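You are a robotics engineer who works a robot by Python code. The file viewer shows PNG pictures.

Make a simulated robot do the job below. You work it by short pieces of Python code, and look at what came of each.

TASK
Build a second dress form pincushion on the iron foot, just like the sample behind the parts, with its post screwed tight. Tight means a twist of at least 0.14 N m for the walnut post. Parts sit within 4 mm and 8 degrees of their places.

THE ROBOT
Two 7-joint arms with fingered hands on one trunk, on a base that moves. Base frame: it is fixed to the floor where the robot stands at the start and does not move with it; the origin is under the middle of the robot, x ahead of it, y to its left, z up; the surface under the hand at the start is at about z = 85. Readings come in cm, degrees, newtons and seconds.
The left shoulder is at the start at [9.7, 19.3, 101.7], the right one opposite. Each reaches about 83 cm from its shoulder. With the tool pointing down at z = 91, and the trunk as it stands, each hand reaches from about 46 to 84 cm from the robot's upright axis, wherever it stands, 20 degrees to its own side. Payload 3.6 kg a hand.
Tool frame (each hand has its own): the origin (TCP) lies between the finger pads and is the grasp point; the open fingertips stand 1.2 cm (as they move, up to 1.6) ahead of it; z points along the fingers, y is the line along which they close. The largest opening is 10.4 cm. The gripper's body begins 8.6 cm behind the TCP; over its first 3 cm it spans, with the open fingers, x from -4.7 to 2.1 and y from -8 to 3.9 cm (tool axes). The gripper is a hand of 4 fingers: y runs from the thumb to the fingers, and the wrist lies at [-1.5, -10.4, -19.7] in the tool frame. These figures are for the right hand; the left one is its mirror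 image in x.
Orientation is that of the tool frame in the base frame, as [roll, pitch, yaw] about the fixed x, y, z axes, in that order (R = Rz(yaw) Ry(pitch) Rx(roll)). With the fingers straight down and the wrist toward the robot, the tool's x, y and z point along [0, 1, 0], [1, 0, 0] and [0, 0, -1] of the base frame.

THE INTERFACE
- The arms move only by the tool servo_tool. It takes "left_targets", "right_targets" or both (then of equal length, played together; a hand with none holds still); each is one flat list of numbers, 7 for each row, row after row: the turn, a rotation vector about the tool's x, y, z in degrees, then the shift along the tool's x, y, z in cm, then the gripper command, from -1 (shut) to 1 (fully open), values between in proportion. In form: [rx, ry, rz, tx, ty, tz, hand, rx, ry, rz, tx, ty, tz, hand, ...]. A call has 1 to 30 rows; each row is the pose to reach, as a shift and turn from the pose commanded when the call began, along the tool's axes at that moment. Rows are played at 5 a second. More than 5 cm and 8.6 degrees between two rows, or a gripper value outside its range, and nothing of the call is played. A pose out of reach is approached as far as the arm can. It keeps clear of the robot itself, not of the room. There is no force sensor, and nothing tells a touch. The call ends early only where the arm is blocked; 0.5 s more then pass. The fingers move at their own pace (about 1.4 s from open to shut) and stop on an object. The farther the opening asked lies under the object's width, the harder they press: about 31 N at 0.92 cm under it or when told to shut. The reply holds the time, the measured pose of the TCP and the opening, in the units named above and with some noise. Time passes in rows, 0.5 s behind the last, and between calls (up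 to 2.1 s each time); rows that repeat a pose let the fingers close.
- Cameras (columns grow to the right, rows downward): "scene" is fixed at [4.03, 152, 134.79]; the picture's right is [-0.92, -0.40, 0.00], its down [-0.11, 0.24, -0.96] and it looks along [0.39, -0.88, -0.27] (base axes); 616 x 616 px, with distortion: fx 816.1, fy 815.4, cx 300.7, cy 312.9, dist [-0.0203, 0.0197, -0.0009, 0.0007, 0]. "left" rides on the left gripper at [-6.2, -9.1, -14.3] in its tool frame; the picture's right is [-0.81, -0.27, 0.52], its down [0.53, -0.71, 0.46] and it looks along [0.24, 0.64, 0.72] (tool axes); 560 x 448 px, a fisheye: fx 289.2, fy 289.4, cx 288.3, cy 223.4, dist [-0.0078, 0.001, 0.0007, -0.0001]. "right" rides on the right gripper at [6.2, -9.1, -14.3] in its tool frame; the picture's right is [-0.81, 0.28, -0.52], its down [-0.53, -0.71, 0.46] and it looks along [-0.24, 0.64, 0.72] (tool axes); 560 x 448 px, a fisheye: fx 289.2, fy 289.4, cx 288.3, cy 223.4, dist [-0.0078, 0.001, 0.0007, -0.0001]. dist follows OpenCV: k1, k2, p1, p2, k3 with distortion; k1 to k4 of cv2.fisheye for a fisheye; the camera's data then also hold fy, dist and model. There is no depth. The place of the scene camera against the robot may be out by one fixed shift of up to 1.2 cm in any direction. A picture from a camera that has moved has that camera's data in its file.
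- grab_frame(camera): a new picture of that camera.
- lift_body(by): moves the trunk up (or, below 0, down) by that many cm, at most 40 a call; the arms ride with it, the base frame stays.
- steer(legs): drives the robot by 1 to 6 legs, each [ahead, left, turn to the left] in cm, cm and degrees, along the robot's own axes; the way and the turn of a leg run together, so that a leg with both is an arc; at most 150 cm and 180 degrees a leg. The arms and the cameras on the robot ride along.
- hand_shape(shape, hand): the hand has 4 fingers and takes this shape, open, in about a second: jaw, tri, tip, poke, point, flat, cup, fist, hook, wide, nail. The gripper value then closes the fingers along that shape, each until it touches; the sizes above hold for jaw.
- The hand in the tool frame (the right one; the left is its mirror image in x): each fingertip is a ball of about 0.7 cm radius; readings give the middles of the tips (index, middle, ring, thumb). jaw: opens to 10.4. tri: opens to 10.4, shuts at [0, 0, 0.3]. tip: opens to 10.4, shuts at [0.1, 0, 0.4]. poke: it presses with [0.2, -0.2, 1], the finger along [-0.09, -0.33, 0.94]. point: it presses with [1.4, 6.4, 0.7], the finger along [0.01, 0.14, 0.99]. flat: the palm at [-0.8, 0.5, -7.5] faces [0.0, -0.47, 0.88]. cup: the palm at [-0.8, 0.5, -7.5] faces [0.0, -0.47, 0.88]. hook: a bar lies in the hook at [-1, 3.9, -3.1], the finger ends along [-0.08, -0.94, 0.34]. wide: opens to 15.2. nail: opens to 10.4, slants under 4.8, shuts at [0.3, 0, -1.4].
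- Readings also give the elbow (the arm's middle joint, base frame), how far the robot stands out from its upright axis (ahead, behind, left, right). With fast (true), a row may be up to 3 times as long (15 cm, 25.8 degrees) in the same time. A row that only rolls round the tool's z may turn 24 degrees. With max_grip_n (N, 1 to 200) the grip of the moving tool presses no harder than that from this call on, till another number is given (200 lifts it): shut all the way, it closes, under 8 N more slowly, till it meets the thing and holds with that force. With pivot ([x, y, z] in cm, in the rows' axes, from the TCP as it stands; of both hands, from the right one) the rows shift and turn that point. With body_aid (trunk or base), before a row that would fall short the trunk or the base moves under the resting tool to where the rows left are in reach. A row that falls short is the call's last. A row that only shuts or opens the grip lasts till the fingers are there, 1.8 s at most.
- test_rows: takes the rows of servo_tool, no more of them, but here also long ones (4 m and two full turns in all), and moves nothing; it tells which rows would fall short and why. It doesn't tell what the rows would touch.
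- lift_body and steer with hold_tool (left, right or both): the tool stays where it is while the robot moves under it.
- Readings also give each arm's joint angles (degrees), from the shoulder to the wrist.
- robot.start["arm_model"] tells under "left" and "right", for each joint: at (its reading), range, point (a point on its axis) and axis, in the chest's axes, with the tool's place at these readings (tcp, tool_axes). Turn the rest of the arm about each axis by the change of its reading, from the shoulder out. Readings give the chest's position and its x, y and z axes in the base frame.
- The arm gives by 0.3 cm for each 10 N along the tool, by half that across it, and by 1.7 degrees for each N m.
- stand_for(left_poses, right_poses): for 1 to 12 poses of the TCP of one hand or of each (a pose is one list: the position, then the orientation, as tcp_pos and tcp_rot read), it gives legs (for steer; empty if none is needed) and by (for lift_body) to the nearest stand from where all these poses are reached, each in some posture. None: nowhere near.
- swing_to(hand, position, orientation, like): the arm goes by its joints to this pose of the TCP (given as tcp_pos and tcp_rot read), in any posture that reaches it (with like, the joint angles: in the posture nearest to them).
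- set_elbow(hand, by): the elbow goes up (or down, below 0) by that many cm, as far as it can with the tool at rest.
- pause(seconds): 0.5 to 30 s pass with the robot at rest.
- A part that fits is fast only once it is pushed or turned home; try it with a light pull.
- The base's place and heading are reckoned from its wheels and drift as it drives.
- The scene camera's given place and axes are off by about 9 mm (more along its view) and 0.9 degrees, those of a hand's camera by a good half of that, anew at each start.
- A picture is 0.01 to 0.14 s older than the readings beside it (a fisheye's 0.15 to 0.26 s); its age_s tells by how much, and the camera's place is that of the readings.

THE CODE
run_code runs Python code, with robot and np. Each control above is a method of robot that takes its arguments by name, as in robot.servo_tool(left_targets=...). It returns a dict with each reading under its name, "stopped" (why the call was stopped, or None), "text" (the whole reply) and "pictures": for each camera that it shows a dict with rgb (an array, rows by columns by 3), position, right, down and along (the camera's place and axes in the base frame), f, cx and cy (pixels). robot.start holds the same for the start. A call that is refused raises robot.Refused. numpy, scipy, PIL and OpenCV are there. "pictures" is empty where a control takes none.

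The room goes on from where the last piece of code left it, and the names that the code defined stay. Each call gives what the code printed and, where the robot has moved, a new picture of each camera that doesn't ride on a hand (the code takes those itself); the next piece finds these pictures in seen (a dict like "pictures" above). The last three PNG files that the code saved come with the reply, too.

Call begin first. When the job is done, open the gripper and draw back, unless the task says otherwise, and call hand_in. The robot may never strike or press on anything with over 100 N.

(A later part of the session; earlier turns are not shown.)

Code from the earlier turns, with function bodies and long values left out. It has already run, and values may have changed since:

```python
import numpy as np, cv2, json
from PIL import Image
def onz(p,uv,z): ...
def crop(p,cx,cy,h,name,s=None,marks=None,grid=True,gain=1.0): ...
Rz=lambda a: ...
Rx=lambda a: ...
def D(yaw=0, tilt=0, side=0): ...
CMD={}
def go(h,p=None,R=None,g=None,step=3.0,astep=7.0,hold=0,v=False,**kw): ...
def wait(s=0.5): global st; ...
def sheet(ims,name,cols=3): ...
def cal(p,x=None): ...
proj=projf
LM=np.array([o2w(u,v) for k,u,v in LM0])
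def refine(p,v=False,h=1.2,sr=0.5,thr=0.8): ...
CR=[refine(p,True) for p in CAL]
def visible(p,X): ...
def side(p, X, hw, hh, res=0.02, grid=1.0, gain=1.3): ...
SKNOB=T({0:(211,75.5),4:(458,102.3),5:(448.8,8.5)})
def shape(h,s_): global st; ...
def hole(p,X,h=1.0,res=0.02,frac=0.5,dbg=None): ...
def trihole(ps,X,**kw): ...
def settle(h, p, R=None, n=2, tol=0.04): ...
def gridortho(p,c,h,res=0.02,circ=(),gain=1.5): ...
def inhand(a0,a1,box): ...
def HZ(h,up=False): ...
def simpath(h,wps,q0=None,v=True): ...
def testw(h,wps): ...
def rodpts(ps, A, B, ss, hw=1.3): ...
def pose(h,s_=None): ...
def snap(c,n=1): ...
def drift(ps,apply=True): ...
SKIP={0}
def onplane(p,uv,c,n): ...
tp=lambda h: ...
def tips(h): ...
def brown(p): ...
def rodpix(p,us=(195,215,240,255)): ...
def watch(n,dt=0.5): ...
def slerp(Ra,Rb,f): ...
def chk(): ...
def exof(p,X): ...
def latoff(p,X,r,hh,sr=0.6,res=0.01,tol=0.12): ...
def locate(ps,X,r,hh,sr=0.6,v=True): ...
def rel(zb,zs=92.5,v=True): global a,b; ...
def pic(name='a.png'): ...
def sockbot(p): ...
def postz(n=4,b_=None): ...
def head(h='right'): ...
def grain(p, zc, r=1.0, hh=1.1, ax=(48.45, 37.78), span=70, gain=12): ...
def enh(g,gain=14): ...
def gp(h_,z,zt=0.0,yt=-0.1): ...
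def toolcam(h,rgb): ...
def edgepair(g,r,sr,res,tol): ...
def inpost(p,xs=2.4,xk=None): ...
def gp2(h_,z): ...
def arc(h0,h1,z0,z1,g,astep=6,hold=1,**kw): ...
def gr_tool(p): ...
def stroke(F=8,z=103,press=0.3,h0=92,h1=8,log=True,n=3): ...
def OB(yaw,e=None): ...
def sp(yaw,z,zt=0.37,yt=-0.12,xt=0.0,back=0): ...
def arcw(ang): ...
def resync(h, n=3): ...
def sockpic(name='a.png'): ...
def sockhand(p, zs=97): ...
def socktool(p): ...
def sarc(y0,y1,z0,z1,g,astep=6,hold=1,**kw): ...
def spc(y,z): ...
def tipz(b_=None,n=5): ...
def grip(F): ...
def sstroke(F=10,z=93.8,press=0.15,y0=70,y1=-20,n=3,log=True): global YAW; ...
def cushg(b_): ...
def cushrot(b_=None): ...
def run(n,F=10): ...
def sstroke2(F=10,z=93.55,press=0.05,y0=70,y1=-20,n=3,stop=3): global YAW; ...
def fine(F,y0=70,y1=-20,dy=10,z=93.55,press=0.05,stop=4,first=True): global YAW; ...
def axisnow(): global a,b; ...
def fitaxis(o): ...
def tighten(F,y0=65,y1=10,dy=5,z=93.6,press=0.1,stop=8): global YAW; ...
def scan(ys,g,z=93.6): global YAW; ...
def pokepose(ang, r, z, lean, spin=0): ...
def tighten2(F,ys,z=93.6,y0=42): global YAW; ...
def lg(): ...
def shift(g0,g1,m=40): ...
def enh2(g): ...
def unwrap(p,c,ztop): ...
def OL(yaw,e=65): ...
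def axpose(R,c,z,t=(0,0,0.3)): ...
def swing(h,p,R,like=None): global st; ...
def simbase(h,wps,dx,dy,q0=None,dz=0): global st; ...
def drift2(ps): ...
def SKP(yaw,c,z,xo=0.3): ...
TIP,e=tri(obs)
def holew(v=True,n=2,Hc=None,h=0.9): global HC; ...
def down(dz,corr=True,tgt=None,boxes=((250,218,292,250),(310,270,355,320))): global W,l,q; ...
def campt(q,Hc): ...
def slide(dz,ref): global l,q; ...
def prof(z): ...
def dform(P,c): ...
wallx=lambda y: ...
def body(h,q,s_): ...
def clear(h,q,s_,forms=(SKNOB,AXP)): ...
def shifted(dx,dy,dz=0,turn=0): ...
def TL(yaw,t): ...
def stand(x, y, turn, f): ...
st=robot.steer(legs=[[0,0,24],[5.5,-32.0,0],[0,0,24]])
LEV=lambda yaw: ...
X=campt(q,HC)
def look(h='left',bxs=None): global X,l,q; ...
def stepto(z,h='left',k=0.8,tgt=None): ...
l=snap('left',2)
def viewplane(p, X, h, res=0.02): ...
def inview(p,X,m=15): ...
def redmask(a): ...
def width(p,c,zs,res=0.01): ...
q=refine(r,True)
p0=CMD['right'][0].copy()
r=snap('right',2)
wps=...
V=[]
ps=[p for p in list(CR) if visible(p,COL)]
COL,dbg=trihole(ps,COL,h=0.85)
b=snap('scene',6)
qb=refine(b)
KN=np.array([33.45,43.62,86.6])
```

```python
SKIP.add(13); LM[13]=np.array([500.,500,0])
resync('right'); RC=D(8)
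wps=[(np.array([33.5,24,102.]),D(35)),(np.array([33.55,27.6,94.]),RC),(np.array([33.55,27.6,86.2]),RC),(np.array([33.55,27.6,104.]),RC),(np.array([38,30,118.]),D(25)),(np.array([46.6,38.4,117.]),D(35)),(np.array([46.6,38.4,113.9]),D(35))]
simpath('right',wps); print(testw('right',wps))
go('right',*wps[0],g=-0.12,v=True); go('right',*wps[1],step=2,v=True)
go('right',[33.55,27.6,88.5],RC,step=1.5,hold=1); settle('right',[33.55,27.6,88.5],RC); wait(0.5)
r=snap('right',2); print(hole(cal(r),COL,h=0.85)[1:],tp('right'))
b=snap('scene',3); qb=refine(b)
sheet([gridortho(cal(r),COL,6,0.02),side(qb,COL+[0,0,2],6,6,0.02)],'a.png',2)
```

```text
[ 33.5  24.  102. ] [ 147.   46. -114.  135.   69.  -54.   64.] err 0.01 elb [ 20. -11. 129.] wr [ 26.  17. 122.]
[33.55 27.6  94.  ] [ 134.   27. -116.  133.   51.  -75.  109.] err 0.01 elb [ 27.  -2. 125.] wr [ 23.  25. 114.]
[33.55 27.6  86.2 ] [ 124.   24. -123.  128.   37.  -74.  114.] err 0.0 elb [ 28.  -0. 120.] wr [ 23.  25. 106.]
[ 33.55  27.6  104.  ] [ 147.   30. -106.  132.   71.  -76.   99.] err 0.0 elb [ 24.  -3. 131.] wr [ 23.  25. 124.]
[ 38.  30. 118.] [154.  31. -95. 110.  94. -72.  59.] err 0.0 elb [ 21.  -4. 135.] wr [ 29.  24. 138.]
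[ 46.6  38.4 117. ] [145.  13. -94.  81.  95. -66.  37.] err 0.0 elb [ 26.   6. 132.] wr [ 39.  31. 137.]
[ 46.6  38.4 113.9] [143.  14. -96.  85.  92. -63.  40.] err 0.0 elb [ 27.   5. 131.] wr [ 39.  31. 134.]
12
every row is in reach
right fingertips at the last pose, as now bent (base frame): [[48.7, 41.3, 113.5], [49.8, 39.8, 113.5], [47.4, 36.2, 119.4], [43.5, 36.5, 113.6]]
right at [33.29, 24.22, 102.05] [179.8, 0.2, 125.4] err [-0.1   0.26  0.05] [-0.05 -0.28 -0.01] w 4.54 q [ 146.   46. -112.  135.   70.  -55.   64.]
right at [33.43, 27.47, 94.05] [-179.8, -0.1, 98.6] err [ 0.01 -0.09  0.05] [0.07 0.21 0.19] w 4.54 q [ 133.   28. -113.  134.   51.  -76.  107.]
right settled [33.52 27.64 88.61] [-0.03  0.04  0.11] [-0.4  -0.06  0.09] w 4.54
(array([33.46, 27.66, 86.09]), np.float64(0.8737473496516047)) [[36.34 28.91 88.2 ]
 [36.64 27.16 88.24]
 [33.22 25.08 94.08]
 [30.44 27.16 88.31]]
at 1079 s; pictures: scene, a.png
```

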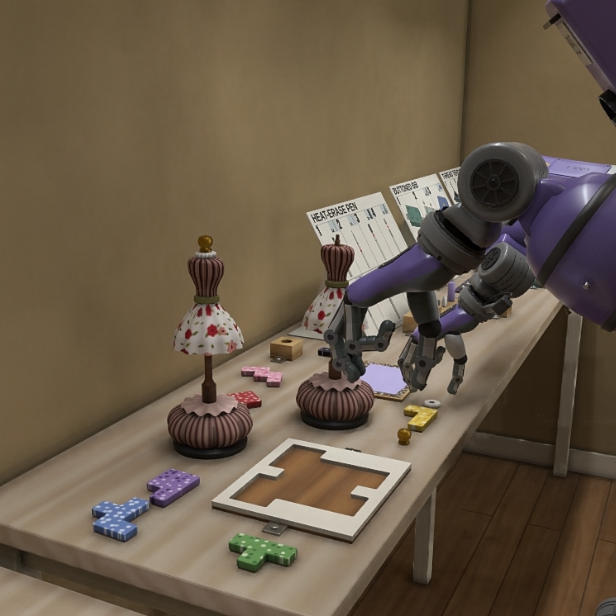

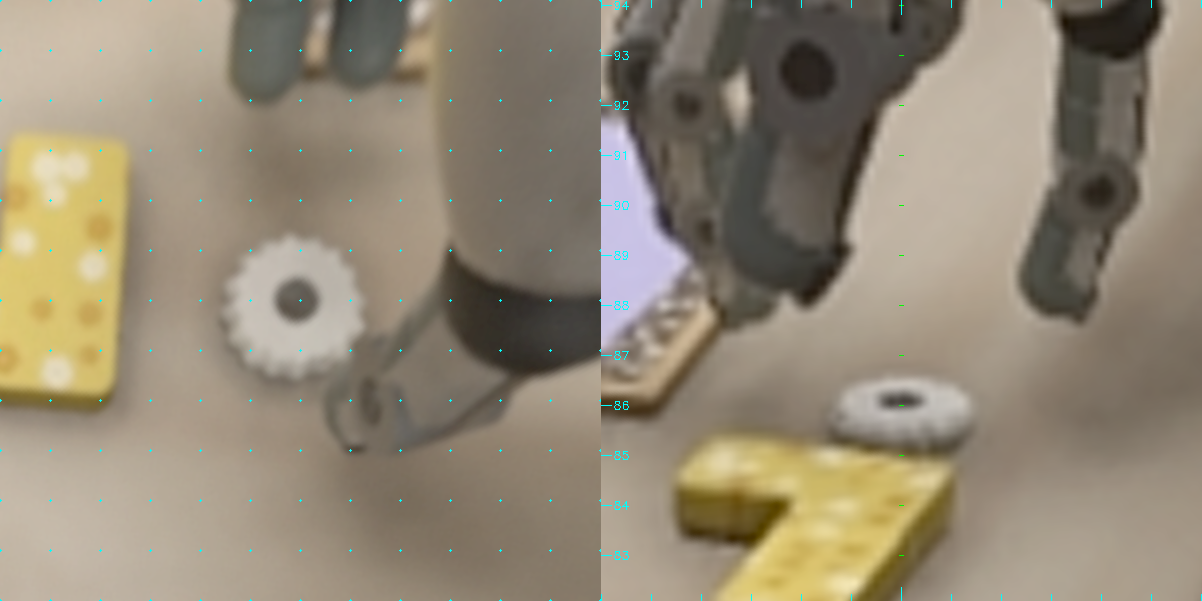

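```python
print(testw('left',[(np.array([12,88,102.]),D(35))]))
go('left',[12,88,102],D(35),v=True)
RC=D(8,2.0); pm,Rm=pose('right')
go('right',CMD['right'][0]+(np.array([33.47,27.64,86.6])-pm),RC@Rm.T@CMD['right'][1],step=0.6,hold=1); wait(0.5); print(pose('right')[0],tp('right'))
pm,Rm=pose('right')
go('right',CMD['right'][0]+(np.array([33.47,27.64,86.1])-pm)*[0.5,0.5,1],step=0.3,hold=1); wait(0.5); print(pose('right')[0],tp('right'))
r0=snap('right',2); print(hole(cal(r0),COL,h=0.85)[1:])
b=snap('scene',3); qb=refine(b)
sheet([gridortho(cal(r0),COL-[0,0,0.3],5,0.015),side(qb,COL+[0,0,1],5,5,0.015)],'a.png',2)
```

```text
2
every row is in reach
left fingertips at the last pose, as now bent (base frame): [[14.7, 88.8, 101.6], [13.8, 90.2, 101.6], [9.6, 89.3, 107.5], [8.9, 85.8, 101.6]]
left at [11.46, 87.82, 101.99] [179.6, 0.0, 125.6] err [ 0.02  0.01 -0.01] [ 0.23 -0.33  0.19] w 4.95 q [-35.  42.  93. 120.  73. -83.  13.]
[33.35 27.58 86.5 ] [[36.18 28.85 86.18]
 [36.48 27.09 86.2 ]
 [32.9  24.94 91.91]
 [30.28 27.1  86.1 ]]
[33.44 27.54 86.29] [[36.27 28.81 85.97]
 [36.57 27.06 85.99]
 [32.99 24.9  91.7 ]
 [30.37 27.05 85.89]]
(array([33.48, 27.6 , 86.09]), np.float64(0.8754942637907845))
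at 1084 s; pictures: scene, a.png
```

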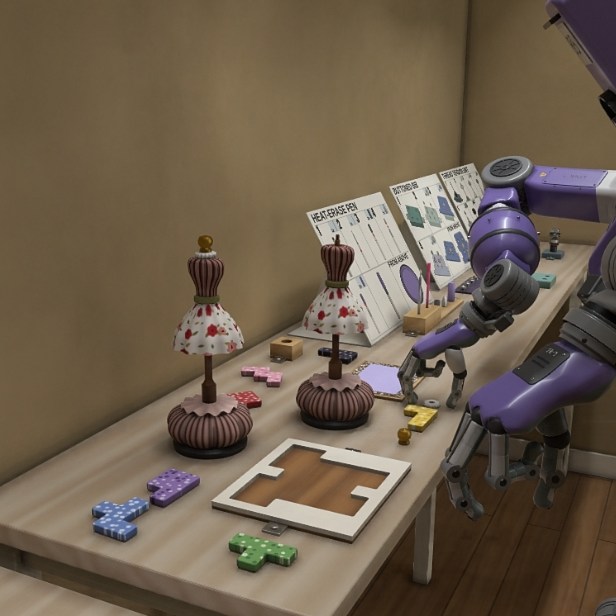

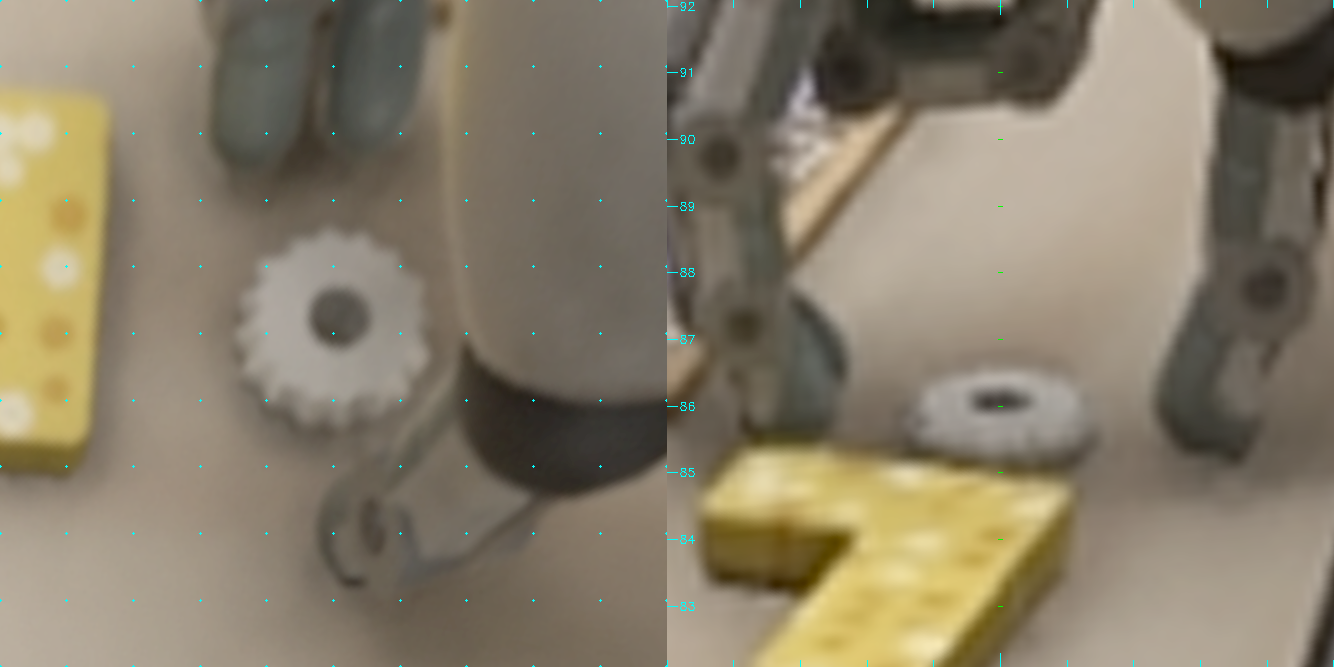

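```python
go('right',CMD['right'][0]+[0.02,0.04,-0.1],hold=1); print(pose('right')[0],CMD['right'][0])
go('right',g=-1,hold=4,max_grip_n=3,v=True); wait(0.5); print(tp('right'))
r1=snap('right',2); b1=snap('scene',3); p1,R1=pose('right'); uv1,W,_=hole(cal(r1),COL,h=0.85); print(uv1,W)
bx=(int(uv1[0])-18,int(uv1[1])-16,int(uv1[0])+16,int(uv1[1])+16)
go('right',CMD['right'][0]+[0,0,1.3],step=0.4,hold=2); wait(0.5)
r2=snap('right',2); print(inhand(r1,r2,bx),st['right_gripper_width'])
wait(3); r3=snap('right',2); b2=snap('scene',3); print(inhand(r1,r3,bx),st['right_gripper_width'],tp('right'))
sheet([crop(r1,uv1[0],uv1[1],40,None,s=6),crop(r3,uv1[0],uv1[1],40,None,s=6)]+[side(refine(k),COL+[0,0,0.5],3,3,0.0125) for k in (b1,b2)],'a.png',4)
```

```text
[33.44 27.53 86.27] [33.45 27.47 86.06]
right at [33.31, 27.72, 86.23] [178.4, -0.1, 98.5] err [-0.01  0.29  0.17] [0.05 0.31 0.16] w 1.86 q [ 121.   25. -121.  130.   34.  -77.  113.]
[[34.63 28.89 85.87]
 [35.01 27.13 85.88]
 [33.05 25.1  92.18]
 [31.24 27.54 85.85]]
[283.86 284.66] [33.12 27.5  86.09]
[-0.69 -0.08  0.98] 1.86
[-0.69 -0.09  0.98] 1.86 [[34.5  28.79 87.07]
 [34.88 27.02 87.08]
 [32.91 24.99 93.38]
 [31.17 27.34 87.12]]
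at 1092 s; pictures: scene, a.png
```

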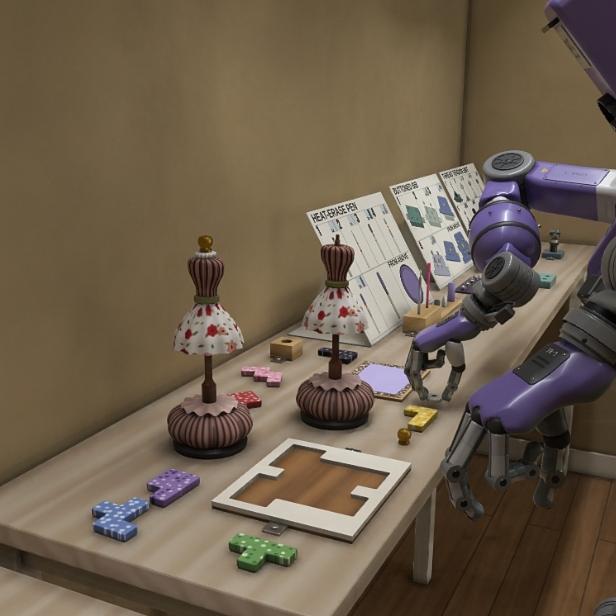

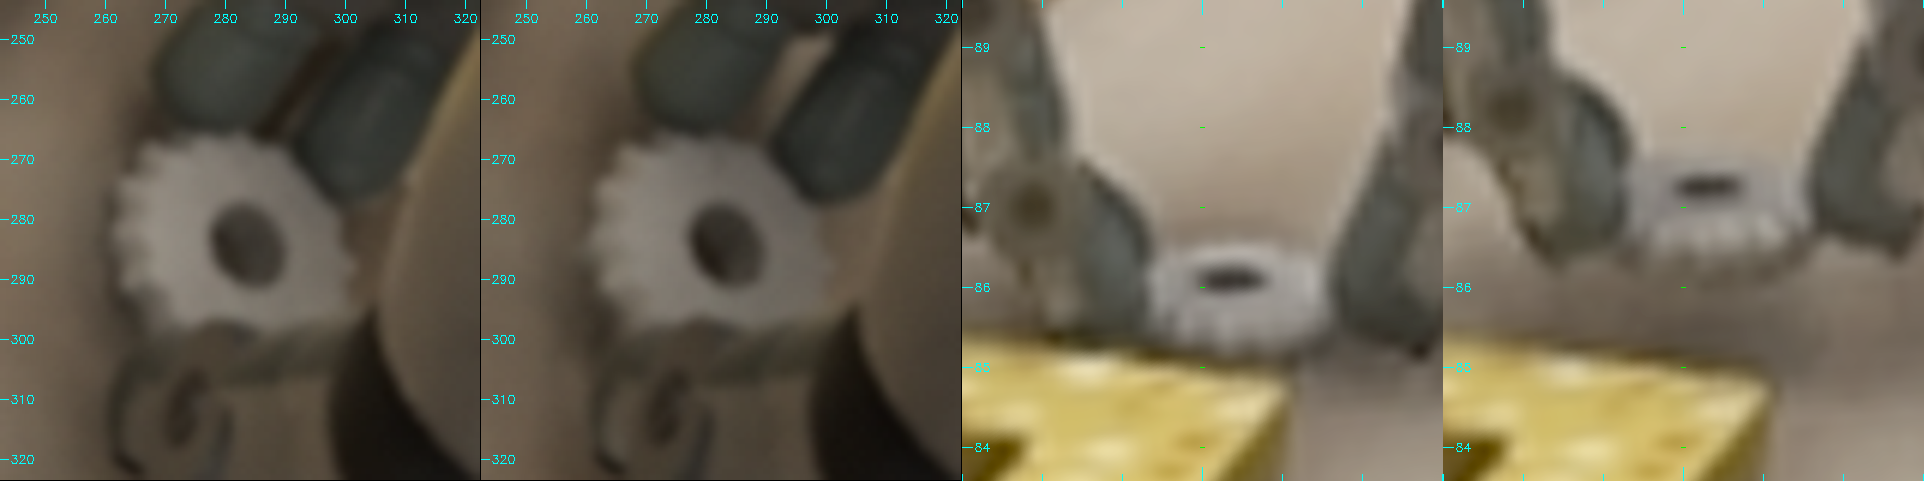

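```python
qc=cal(r1); Cm=np.array([qc['right'],qc['down'],qc['along']]); HC=Cm@(onz(qc,uv1+[-0.5,-0.1],86.09)-qc['position']); AC=Cm@np.array([0,0,1.]); print(HC,AC)
RP=Rz(27)@R1; lref=r3
go('right',[33.4,27.6,92],R1,step=1.0); go('right',[33.4,27.6,106],R1,step=2); go('right',[37,29,118],Rz(15)@R1,step=2,astep=4,v=True)
go('right',[46.8,38.5,117.3],RP,step=1.5,astep=3,hold=1,v=True); wait(0.5)
look('right'); print(np.array([q['right'],q['down'],q['along']]).T@AC); refine(l,True)
TG=np.array([46.6,38.44,0]); stepto(116.3,'right',k=1,tgt=TG)
b=snap('scene',4); qb=refine(b)
sheet([side(qb,[TIP[0],TIP[1],115],3.5,3.5,0.01,gain=1.4),crop(l,275,290,44,None,s=8,marks=proj(q,[TIP,X,TIP-[0,0,1.5]]),gain=1.4)],'a.png',2)
```

```text
[-0.3   3.76 17.53] [ 0.53 -0.47 -0.7 ]
right at [37.13, 29.12, 118.16] [178.6, -0.3, 113.5] err [0.27 0.13 0.16] [0.11 0.26 0.  ] w 0.0 q [152.  33. -91. 114.  91. -75.  62.]
right at [46.54, 38.9, 117.3] [178.8, -0.1, 125.7] err [-0.05  0.34  0.  ] [-0.23  0.33  0.2 ] w 0.0 q [143.  13. -90.  82.  91. -68.  38.]
X [ 46.5   38.35 117.17] off [-0.12 -0.11] tcp [ 46.77  38.84 117.29] [-8.   -8.    0.47] 0.0
[0. 0. 1.]
refine 10 [ 0.1   0.01 -0.09  0.03  0.03  0.04] 0.1
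X [ 46.7   38.39 116.39] off [ 0.09 -0.07] tcp [ 46.94  38.8  116.58] [-8.  -8.   0.4] 0.0
at 1104 s; pictures: scene, a.png
```

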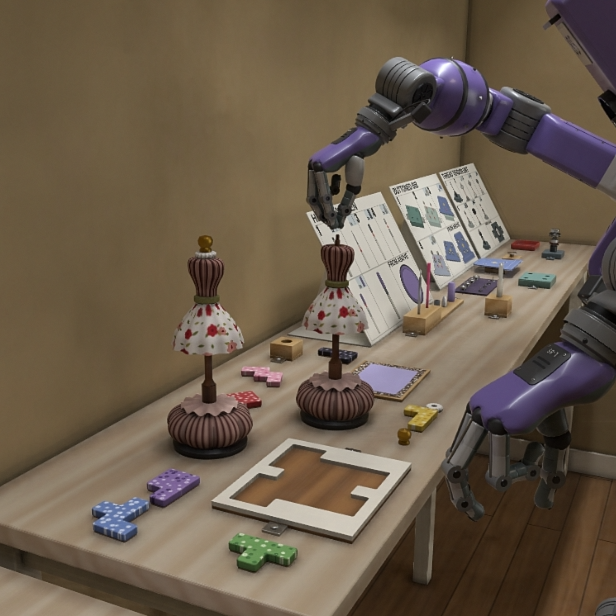

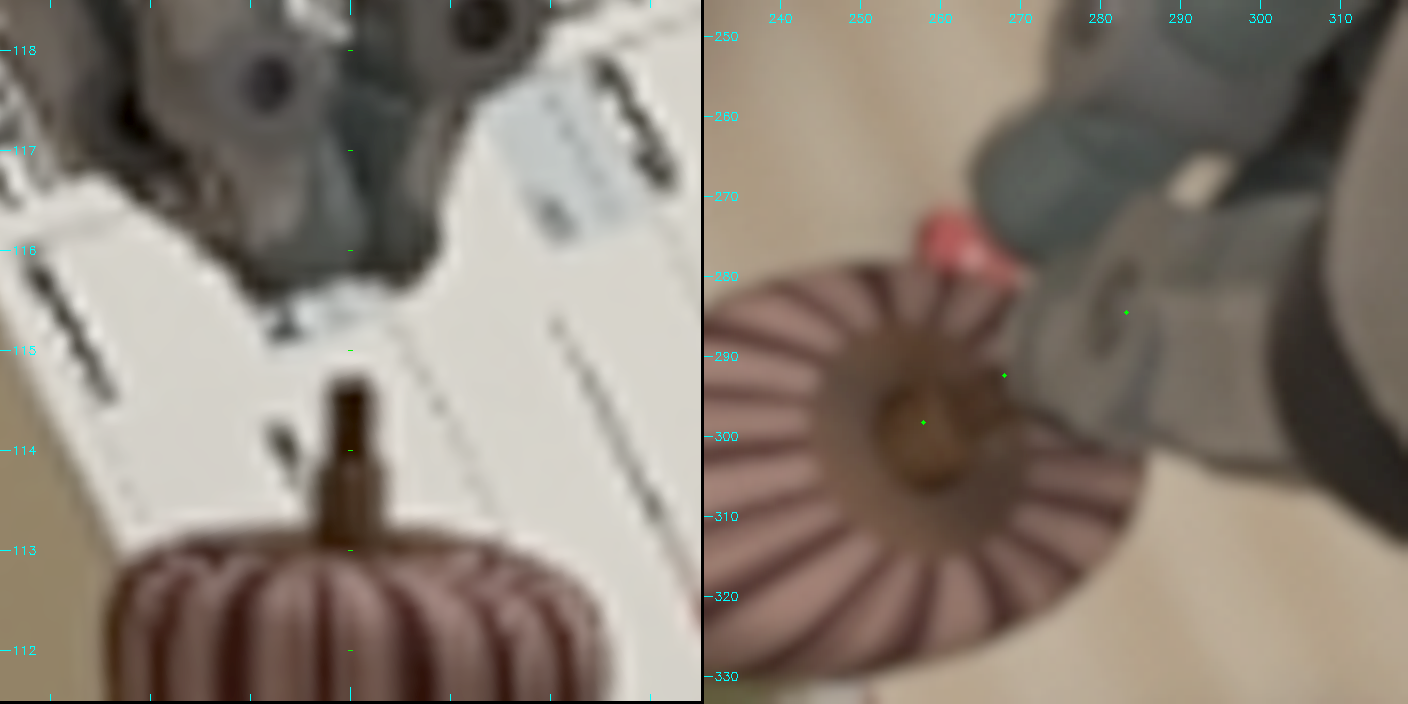

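```python
go('right',CMD['right'][0]+[0,0,3],step=1.5); resync('right')
go('right',[37,28,118],D(25),g=-0.12,step=2.5); go('right',[36,25,104],D(25),step=2.5); wait(0.5); V=[snap('right',2)]
go('right',[35,24,96],D(20),step=2.5,v=True); wait(0.5); V.append(snap('right',2))
b=snap('scene',5); qb=refine(b,True); Xc=onz(qb,(434,406),86.0); print(Xc)
sheet([gridortho(refine(V[0],True),[33.5,28,86.0],6,0.02),gridortho(refine(V[1],True),[33.5,28,86.0],6,0.02),side(qb,Xc,4,4,0.0133)],'a.png',3)
Image.fromarray(cv2.resize(V[1]['rgb'],None,fx=2,fy=2,interpolation=cv2.INTER_CUBIC)).save('b.png')
```

```text
right at [35.02, 24.22, 95.83] [179.8, -0.3, 110.4] err [ 0.13  0.24 -0.17] [ 0.35 -0.09 -0.01] w 4.53 q [ 129.   42. -108.  134.   52.  -68.   83.]
refine 10 [ 0.    0.03 -0.03  0.01 -0.01 -0.01] 0.2
[32.64 29.11 86.  ]
refine 9 [ 0.06  0.08 -0.16 -0.05 -0.01 -0.02] 0.11
refine 7 [ 0.03 -0.07 -0.13  0.05  0.   -0.1 ] 0.16
at 1112 s; pictures: scene, a.png, b.png
```

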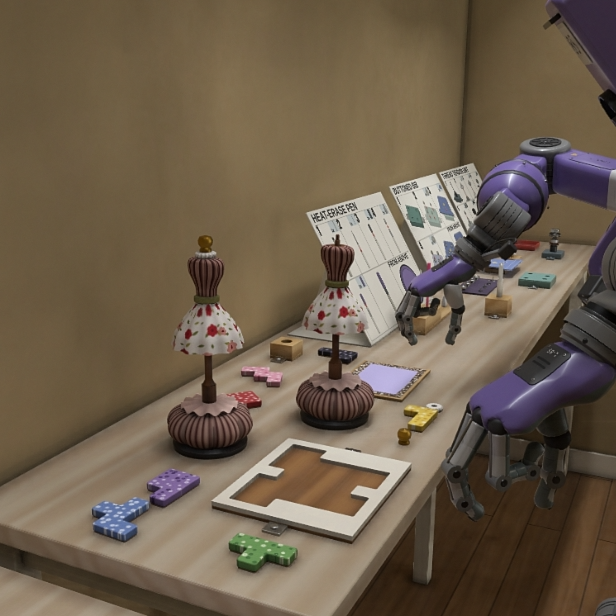

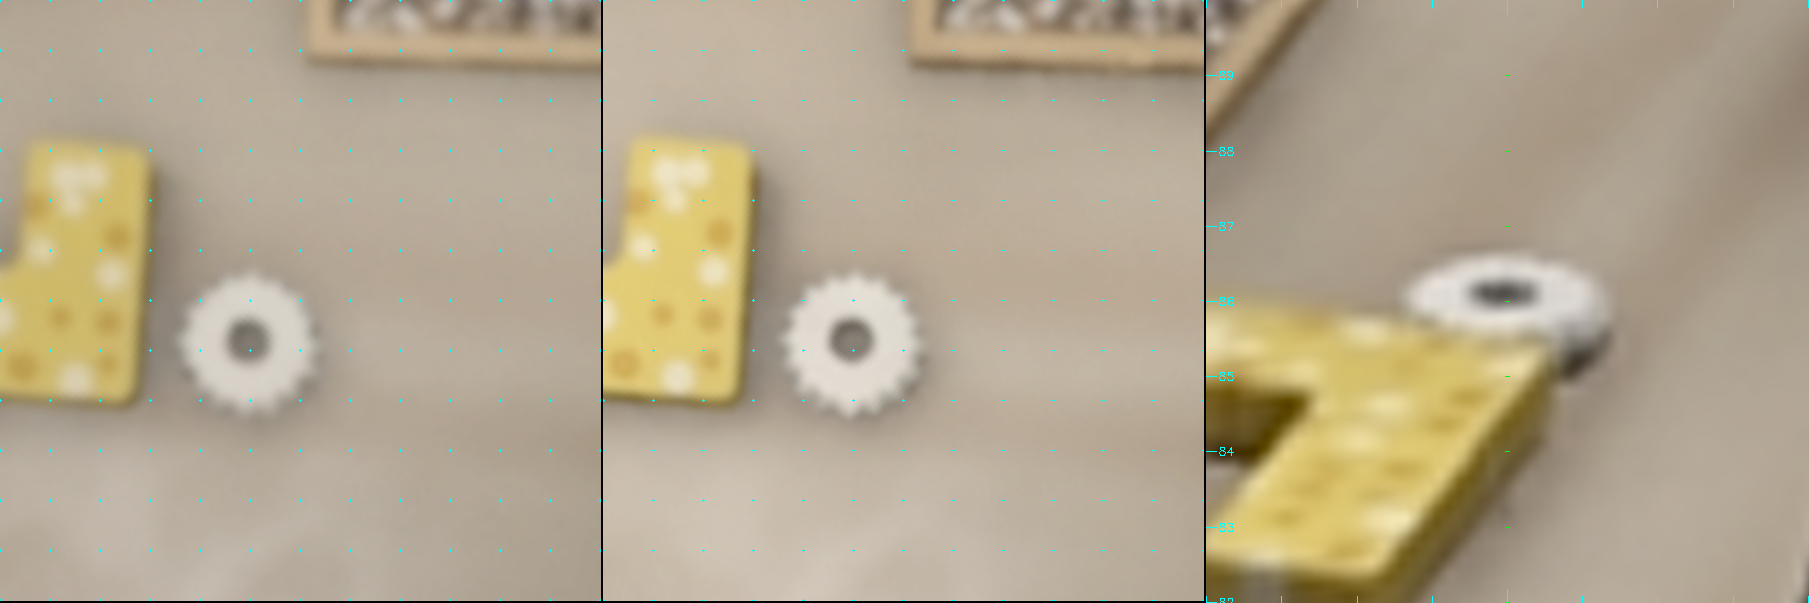

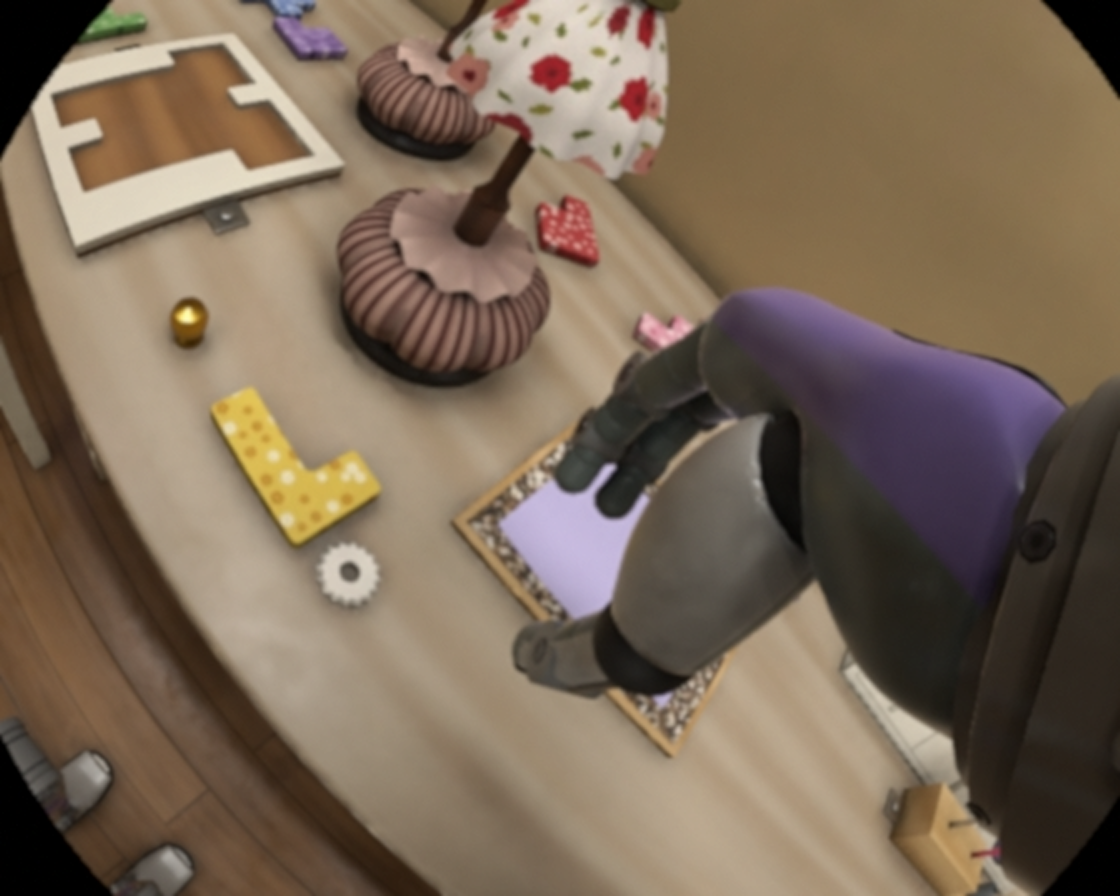

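```python
COL,dbg=trihole([refine(v) for v in V]+[qb],np.array([32.68,29.02,86.09]),h=0.8)
shape('left','nail'); resync('left')
go('left',[18,96,118],D(15),g=-0.2,v=True); ims=[]
for g in [-0.2,-0.45,-0.62]:
    go('left',g=g,hold=3); wait(0.5); print(g,st['left_gripper_width'],st['left_fingertips'])
    b=snap('scene',4); ims.append(side(refine(b),pose('left')[0]+[0,0,2.5],5,5,0.016,gain=1.6))
sheet(ims,'a.png',3)
```

```text
[32.69 29.04 86.07] 0.1 [np.float64(0.86), np.float64(0.87), np.float64(0.86)]
9.05 [[-0.04, 5.9, 0.22], [0.95, -0.32, -4.32], [2.45, -0.68, -5.52], [0.05, -5.9, 0.14]]
left at [17.42, 95.87, 117.9] [-180.0, 0.2, 105.6] err [ 0.04  0.02 -0.1 ] [-0.19 -0.05  0.19] w 4.15 q [ -38.   77.  119.   75.   80. -103.  -17.]
-0.2 4.15 [[-0.14, 2.83, -1.39], [0.94, -0.41, -4.79], [2.45, -0.68, -5.52], [-0.08, -2.92, -1.52]]
-0.45 2.9 [[-0.26, 2.12, -1.38], [0.87, -0.4, -4.73], [2.45, -0.68, -5.52], [-0.22, -2.21, -1.52]]
-0.62 2.05 [[-0.3, 1.83, -1.4], [0.87, -0.4, -4.73], [2.51, -0.75, -5.64], [-0.3, -1.79, -1.45]]
at 1121 s; pictures: scene, a.png
```

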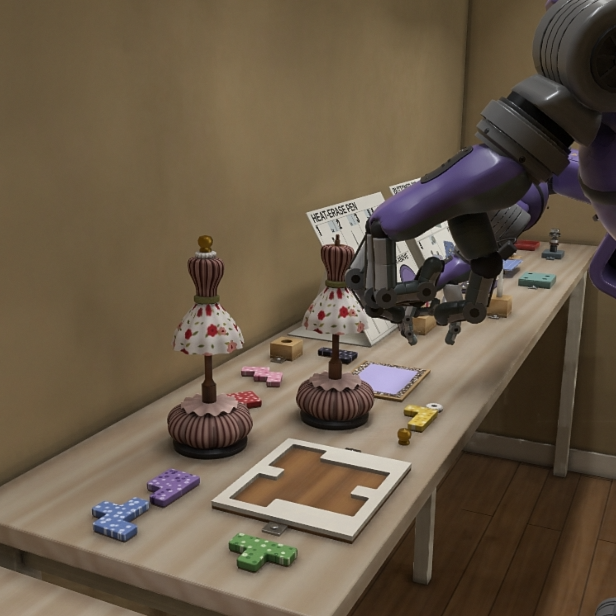

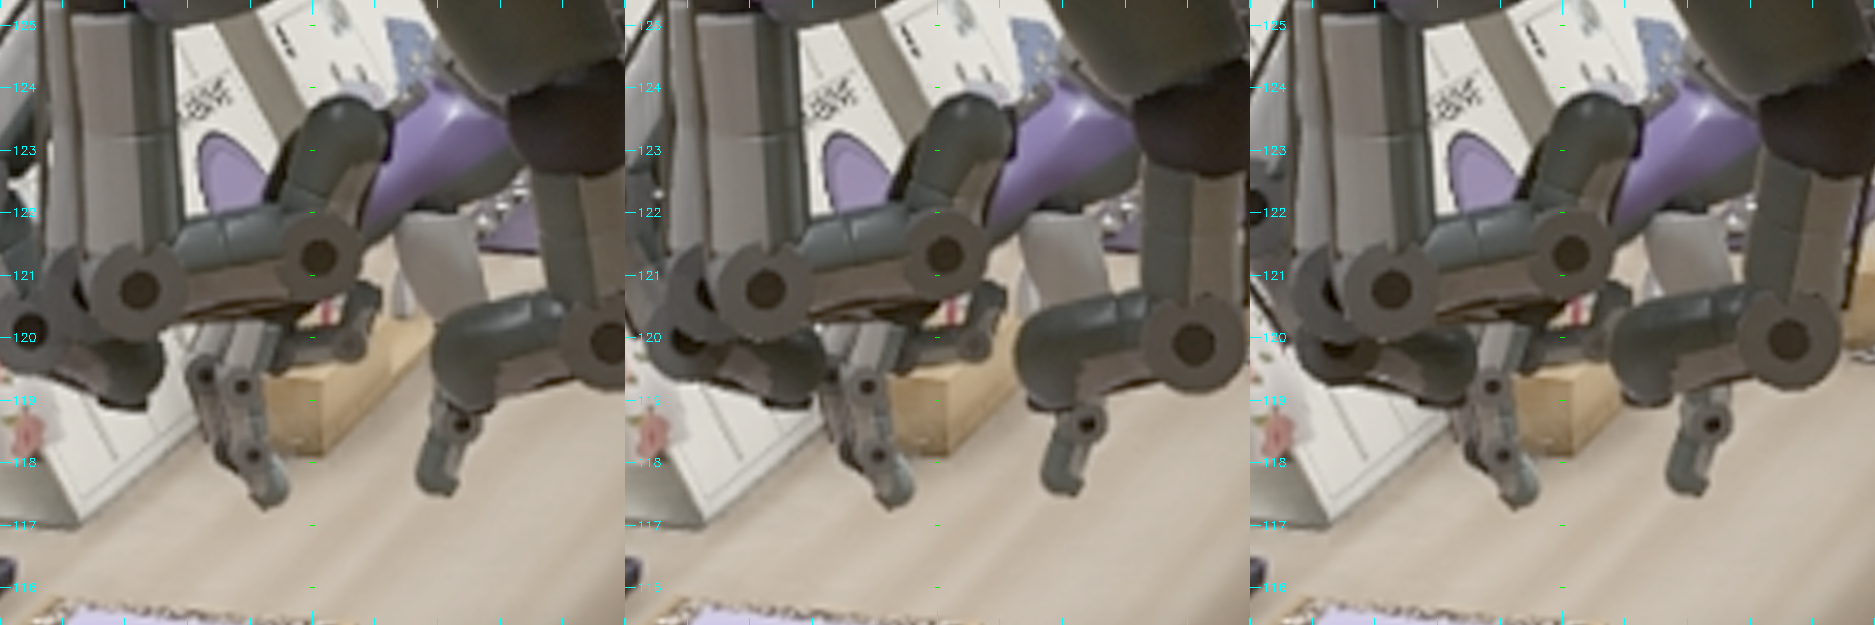

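```python
resync('left'); go('left',[12,88,102],D(35))
shape('right','nail'); resync('right'); RC=D(6,0.8)
go('right',[32.7,28.8,92],RC,g=-0.25,hold=4,max_grip_n=5,v=True); print(st['right_fingertips'])
def mid(h,ids=(0,3)): return tp(h)[list(ids)].mean(0)
def midto(h,P,R,k=(1,1,1),step=0.6,ids=(0,3)):
    pm,Rm=pose(h); loc=np.array(st[h+'_fingertips'])[list(ids)].mean(0)
    go(h,CMD[h][0]+(np.array(P)-R@loc-pm)*k,R@Rm.T@CMD[h][1],step=step,hold=1); wait(0.5); print('mid',mid(h,ids),'tips z',tp(h)[:,2])
midto('right',[32.72,29.06,88.0],RC,step=1.2)
r=snap('right',2); W=hole(cal(r),COL,h=0.8)[1]; print(W)
midto('right',[W[0],W[1],86.4],RC)
r0=snap('right',2); print(hole(cal(r0),COL,h=0.8)[1:])
b=snap('scene',3); qb=refine(b)
sheet([gridortho(cal(r0),COL-[0,0,0.2],6,0.018),side(qb,COL+[0,0,1],7,5,0.015)],'a.png',2)
```

```text
9.27 [[0.02, 5.8, 0.27], [-0.83, -0.3, -4.48], [-2.56, -0.72, -5.64], [0.01, -5.88, 0.16]]
right at [32.44, 28.74, 91.99] [179.2, 0.0, 96.7] err [-0.12 -0.02 -0.01] [ 0.   -0.    0.29] w 3.83 q [ 123.   26. -108.  134.   46.  -86.  108.]
[[0.21, 2.62, -1.38], [-0.97, -0.36, -4.69], [-2.49, -0.73, -5.55], [0.15, -2.76, -1.46]]
mid [32.9  29.01 88.18] tips z [88.16 91.43 92.22 88.21]
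[32.77 29.09 86.07]
mid [32.78 29.04 86.3 ] tips z [86.28 89.55 90.33 86.33]
(array([32.69, 29.08, 86.07]), np.float64(0.9060821477356416))
at 1129 s; pictures: scene, a.png
```

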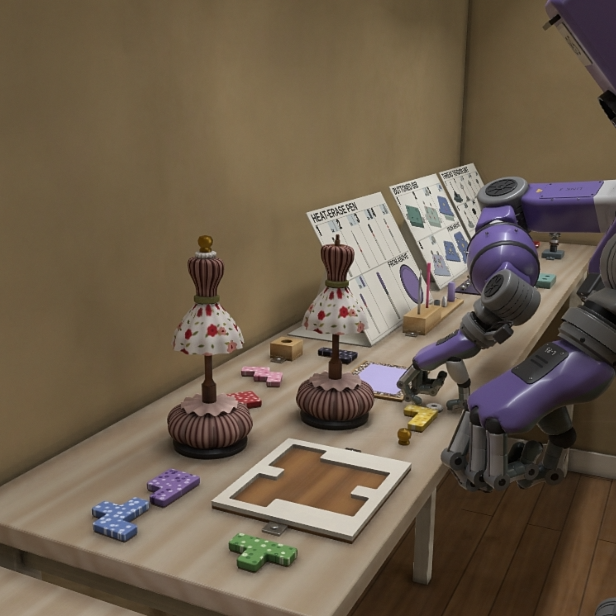

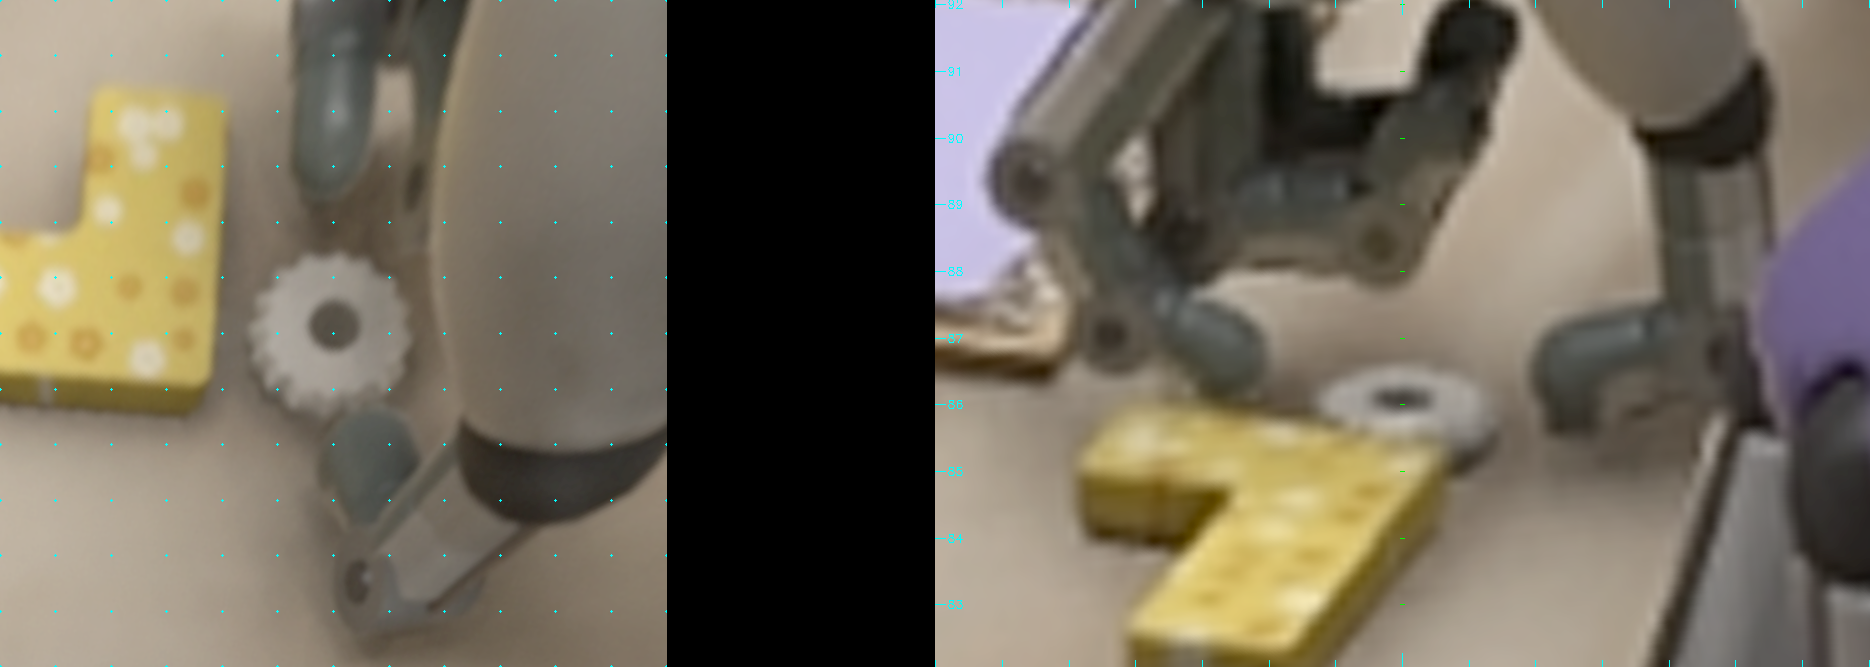

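```python
midto('right',[32.72,29.04,85.8],RC,k=(0.6,0.6,1),step=0.3); print(CMD['right'][0],pose('right')[0])
go('right',g=-1,hold=3,max_grip_n=5,v=True); wait(0.5); print(tp('right'))
r1=snap('right',2); b1=snap('scene',3); p1,R1=pose('right'); uv1,W,_=hole(cal(r1),COL,h=0.8); print(uv1,W)
bx=(int(uv1[0])-18,int(uv1[1])-14,int(uv1[0])+16,int(uv1[1])+12)
go('right',CMD['right'][0]+[0,0,1.4],step=0.7,hold=2); wait(0.5)
r2=snap('right',2); print(inhand(r1,r2,bx),st['right_gripper_width'])
wait(3); r3=snap('right',2); b2=snap('scene',3); print(inhand(r1,r3,bx),st['right_gripper_width'],tp('right'))
sheet([crop(r1,uv1[0],uv1[1],40,None,s=6,gain=1.3),crop(r3,uv1[0],uv1[1],40,None,s=6,gain=1.3)]+[side(refine(k),COL+[0,0,0.5],3,3,0.0125) for k in (b1,b2)],'a.png',4)
```

```text
mid [32.7  29.11 86.03] tips z [86.   89.27 90.05 86.07]
[32.78 29.   84.3 ] [32.83 28.97 84.59]
right at [32.68, 28.94, 84.64] [179.3, -0.2, 96.5] err [ 0.04 -0.02  0.34] [-0.09 -0.11  0.16] w 2.24 q [ 114.   24. -116.  128.   32.  -82.  111.]
[[34.59 29.49 85.84]
 [32.52 28.24 90.13]
 [32.46 26.59 90.78]
 [30.83 29.3  85.97]]
[296.46 270.3 ] [32.69 29.21 86.07]
[-0.16  0.52  0.95] 2.2
[0.03 1.2  0.95] 2.14 [[34.64 29.24 87.22]
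 [32.56 27.99 91.5 ]
 [32.53 26.35 92.27]
 [30.87 28.85 87.29]]
at 1137 s; pictures: scene, a.png
```

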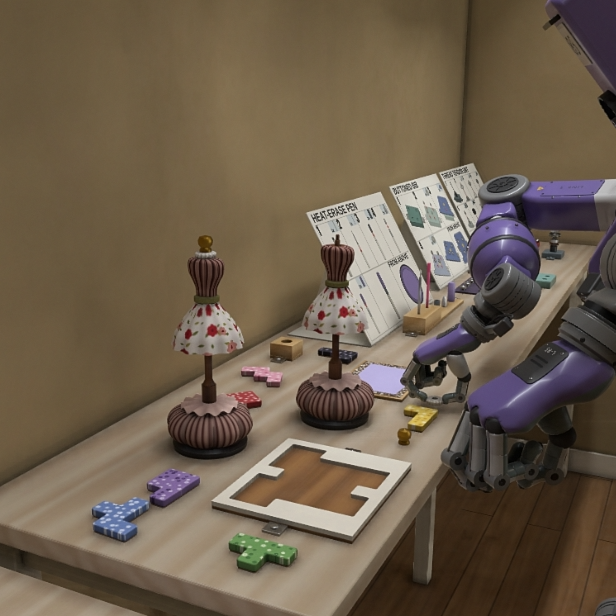

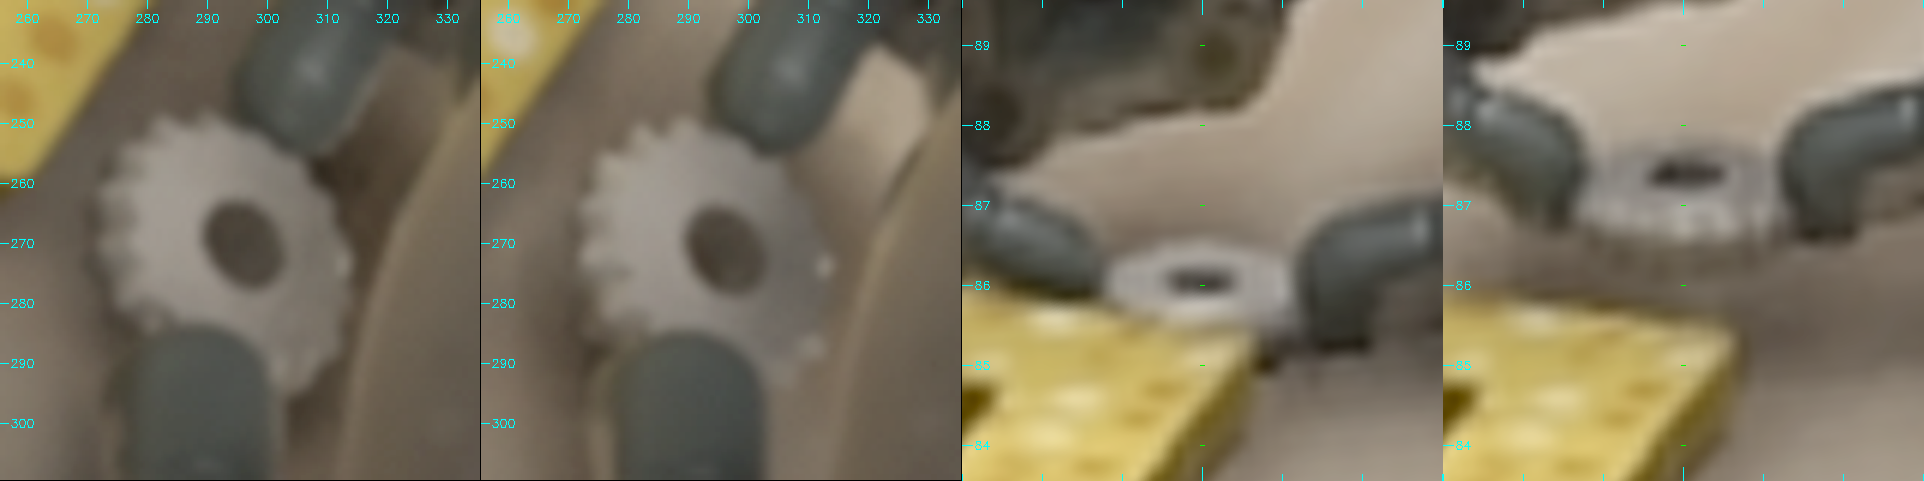

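```python
p0=CMD['right'][0].copy()
for d in [(0,-3,0),(0,-3,1.5),(1,-4,0),(0,-2,1),(0,-3,0),(0,-3,0)]:
    go('right',p0+d,step=1.0,hold=2); wait(1.0); r=snap('right',2); print(inhand(r3,r,bx),st['right_gripper_width'],np.array(st['right_fingertips'])[[0,3]].tolist())
b2=snap('scene',3)
sheet([crop(r3,uv1[0],uv1[1],40,None,s=6,gain=1.3),crop(r,uv1[0],uv1[1],40,None,s=6,gain=1.3),side(refine(b2),mid('right'),3,3,0.0125)],'a.png',4)
```

```text
[-0.57  0.14  0.98] 2.26 [[0.27, 1.67, -1.28], [0.3, -2.07, -1.53]]
[-0.9   0.06  0.94] 2.26 [[0.27, 1.67, -1.28], [0.3, -2.07, -1.53]]
[-0.58  0.17  0.98] 2.26 [[0.27, 1.67, -1.28], [0.3, -2.07, -1.53]]
[-0.83  0.13  0.96] 2.26 [[0.27, 1.67, -1.28], [0.3, -2.07, -1.53]]
[-1.29 -0.15  0.99] 2.26 [[0.26, 1.7, -1.36], [0.36, -2.14, -1.44]]
[-1.28 -0.16  0.99] 2.24 [[0.26, 1.7, -1.36], [0.19, -2.05, -1.39]]
at 1149 s; pictures: scene, a.png
```

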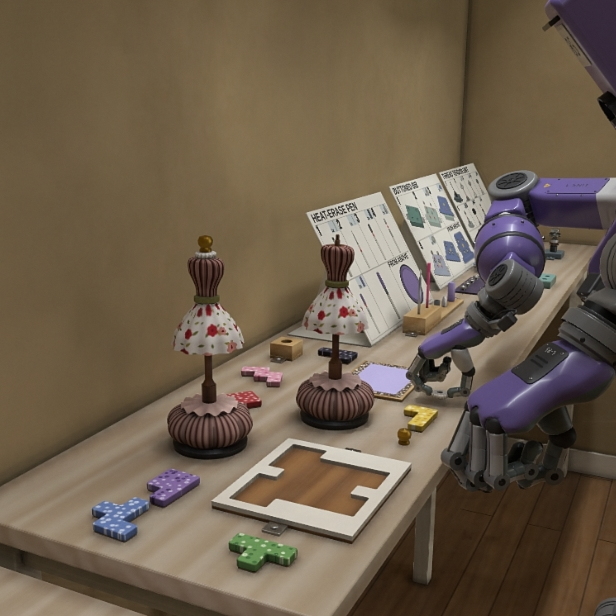

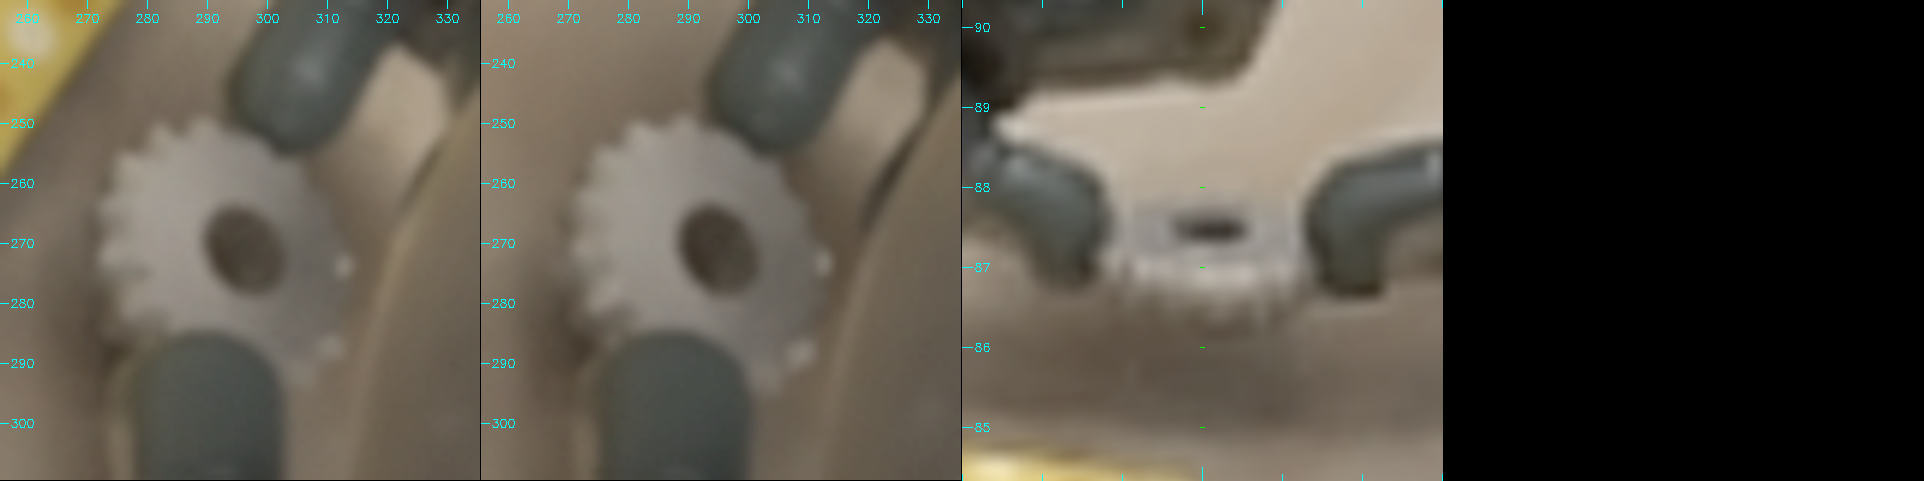

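```python
qc=cal(r1); Cm=np.array([qc['right'],qc['down'],qc['along']]); HC0=Cm@(onz(qc,uv1,86.07)-qc['position']); HC=HC0.copy(); AC=Cm@np.array([0,0,1.]); print(HC,AC)
RP=Rz(29)@R1; lref=r
def held(h,w0):
    r=snap(h,1); s_=inhand(lref,r,bx); w=st[h+'_gripper_width']; print(pose(h)[0],s_,w)
    if w<w0-0.4 or np.abs(s_[:2]).max()>3: raise RuntimeError('grip')
for p,R in [((35,25,88),R1),((44,24,89),Rz(10)@R1),((45,24,96),Rz(20)@R1),((45.5,24,106),RP),((46,25,116),RP),((46.8,38.3,116),RP)]:
    go('right',p,R,step=0.8,astep=2,hold=1); wait(0.5); held('right',2.24)
```

```text
[ 0.47  2.68 16.37] [ 0.53 -0.46 -0.71]
[35.04 24.91 88.24] [-2.34  1.12  0.94] 2.06
[44.01 23.88 89.14] [-2.36  0.93  0.92] 2.06
[45.05 24.   96.02] [-1.82 -0.15  0.78] 2.06
[ 45.5   23.98 106.1 ] [-2.85  0.1   0.78] 2.06
[ 46.04  25.1  116.09] [-1.77  0.75  0.93] 2.06
[ 46.76  38.31 116.04] [-1.55 -0.64  0.91] 2.08
at 1169 s; pictures: scene
```

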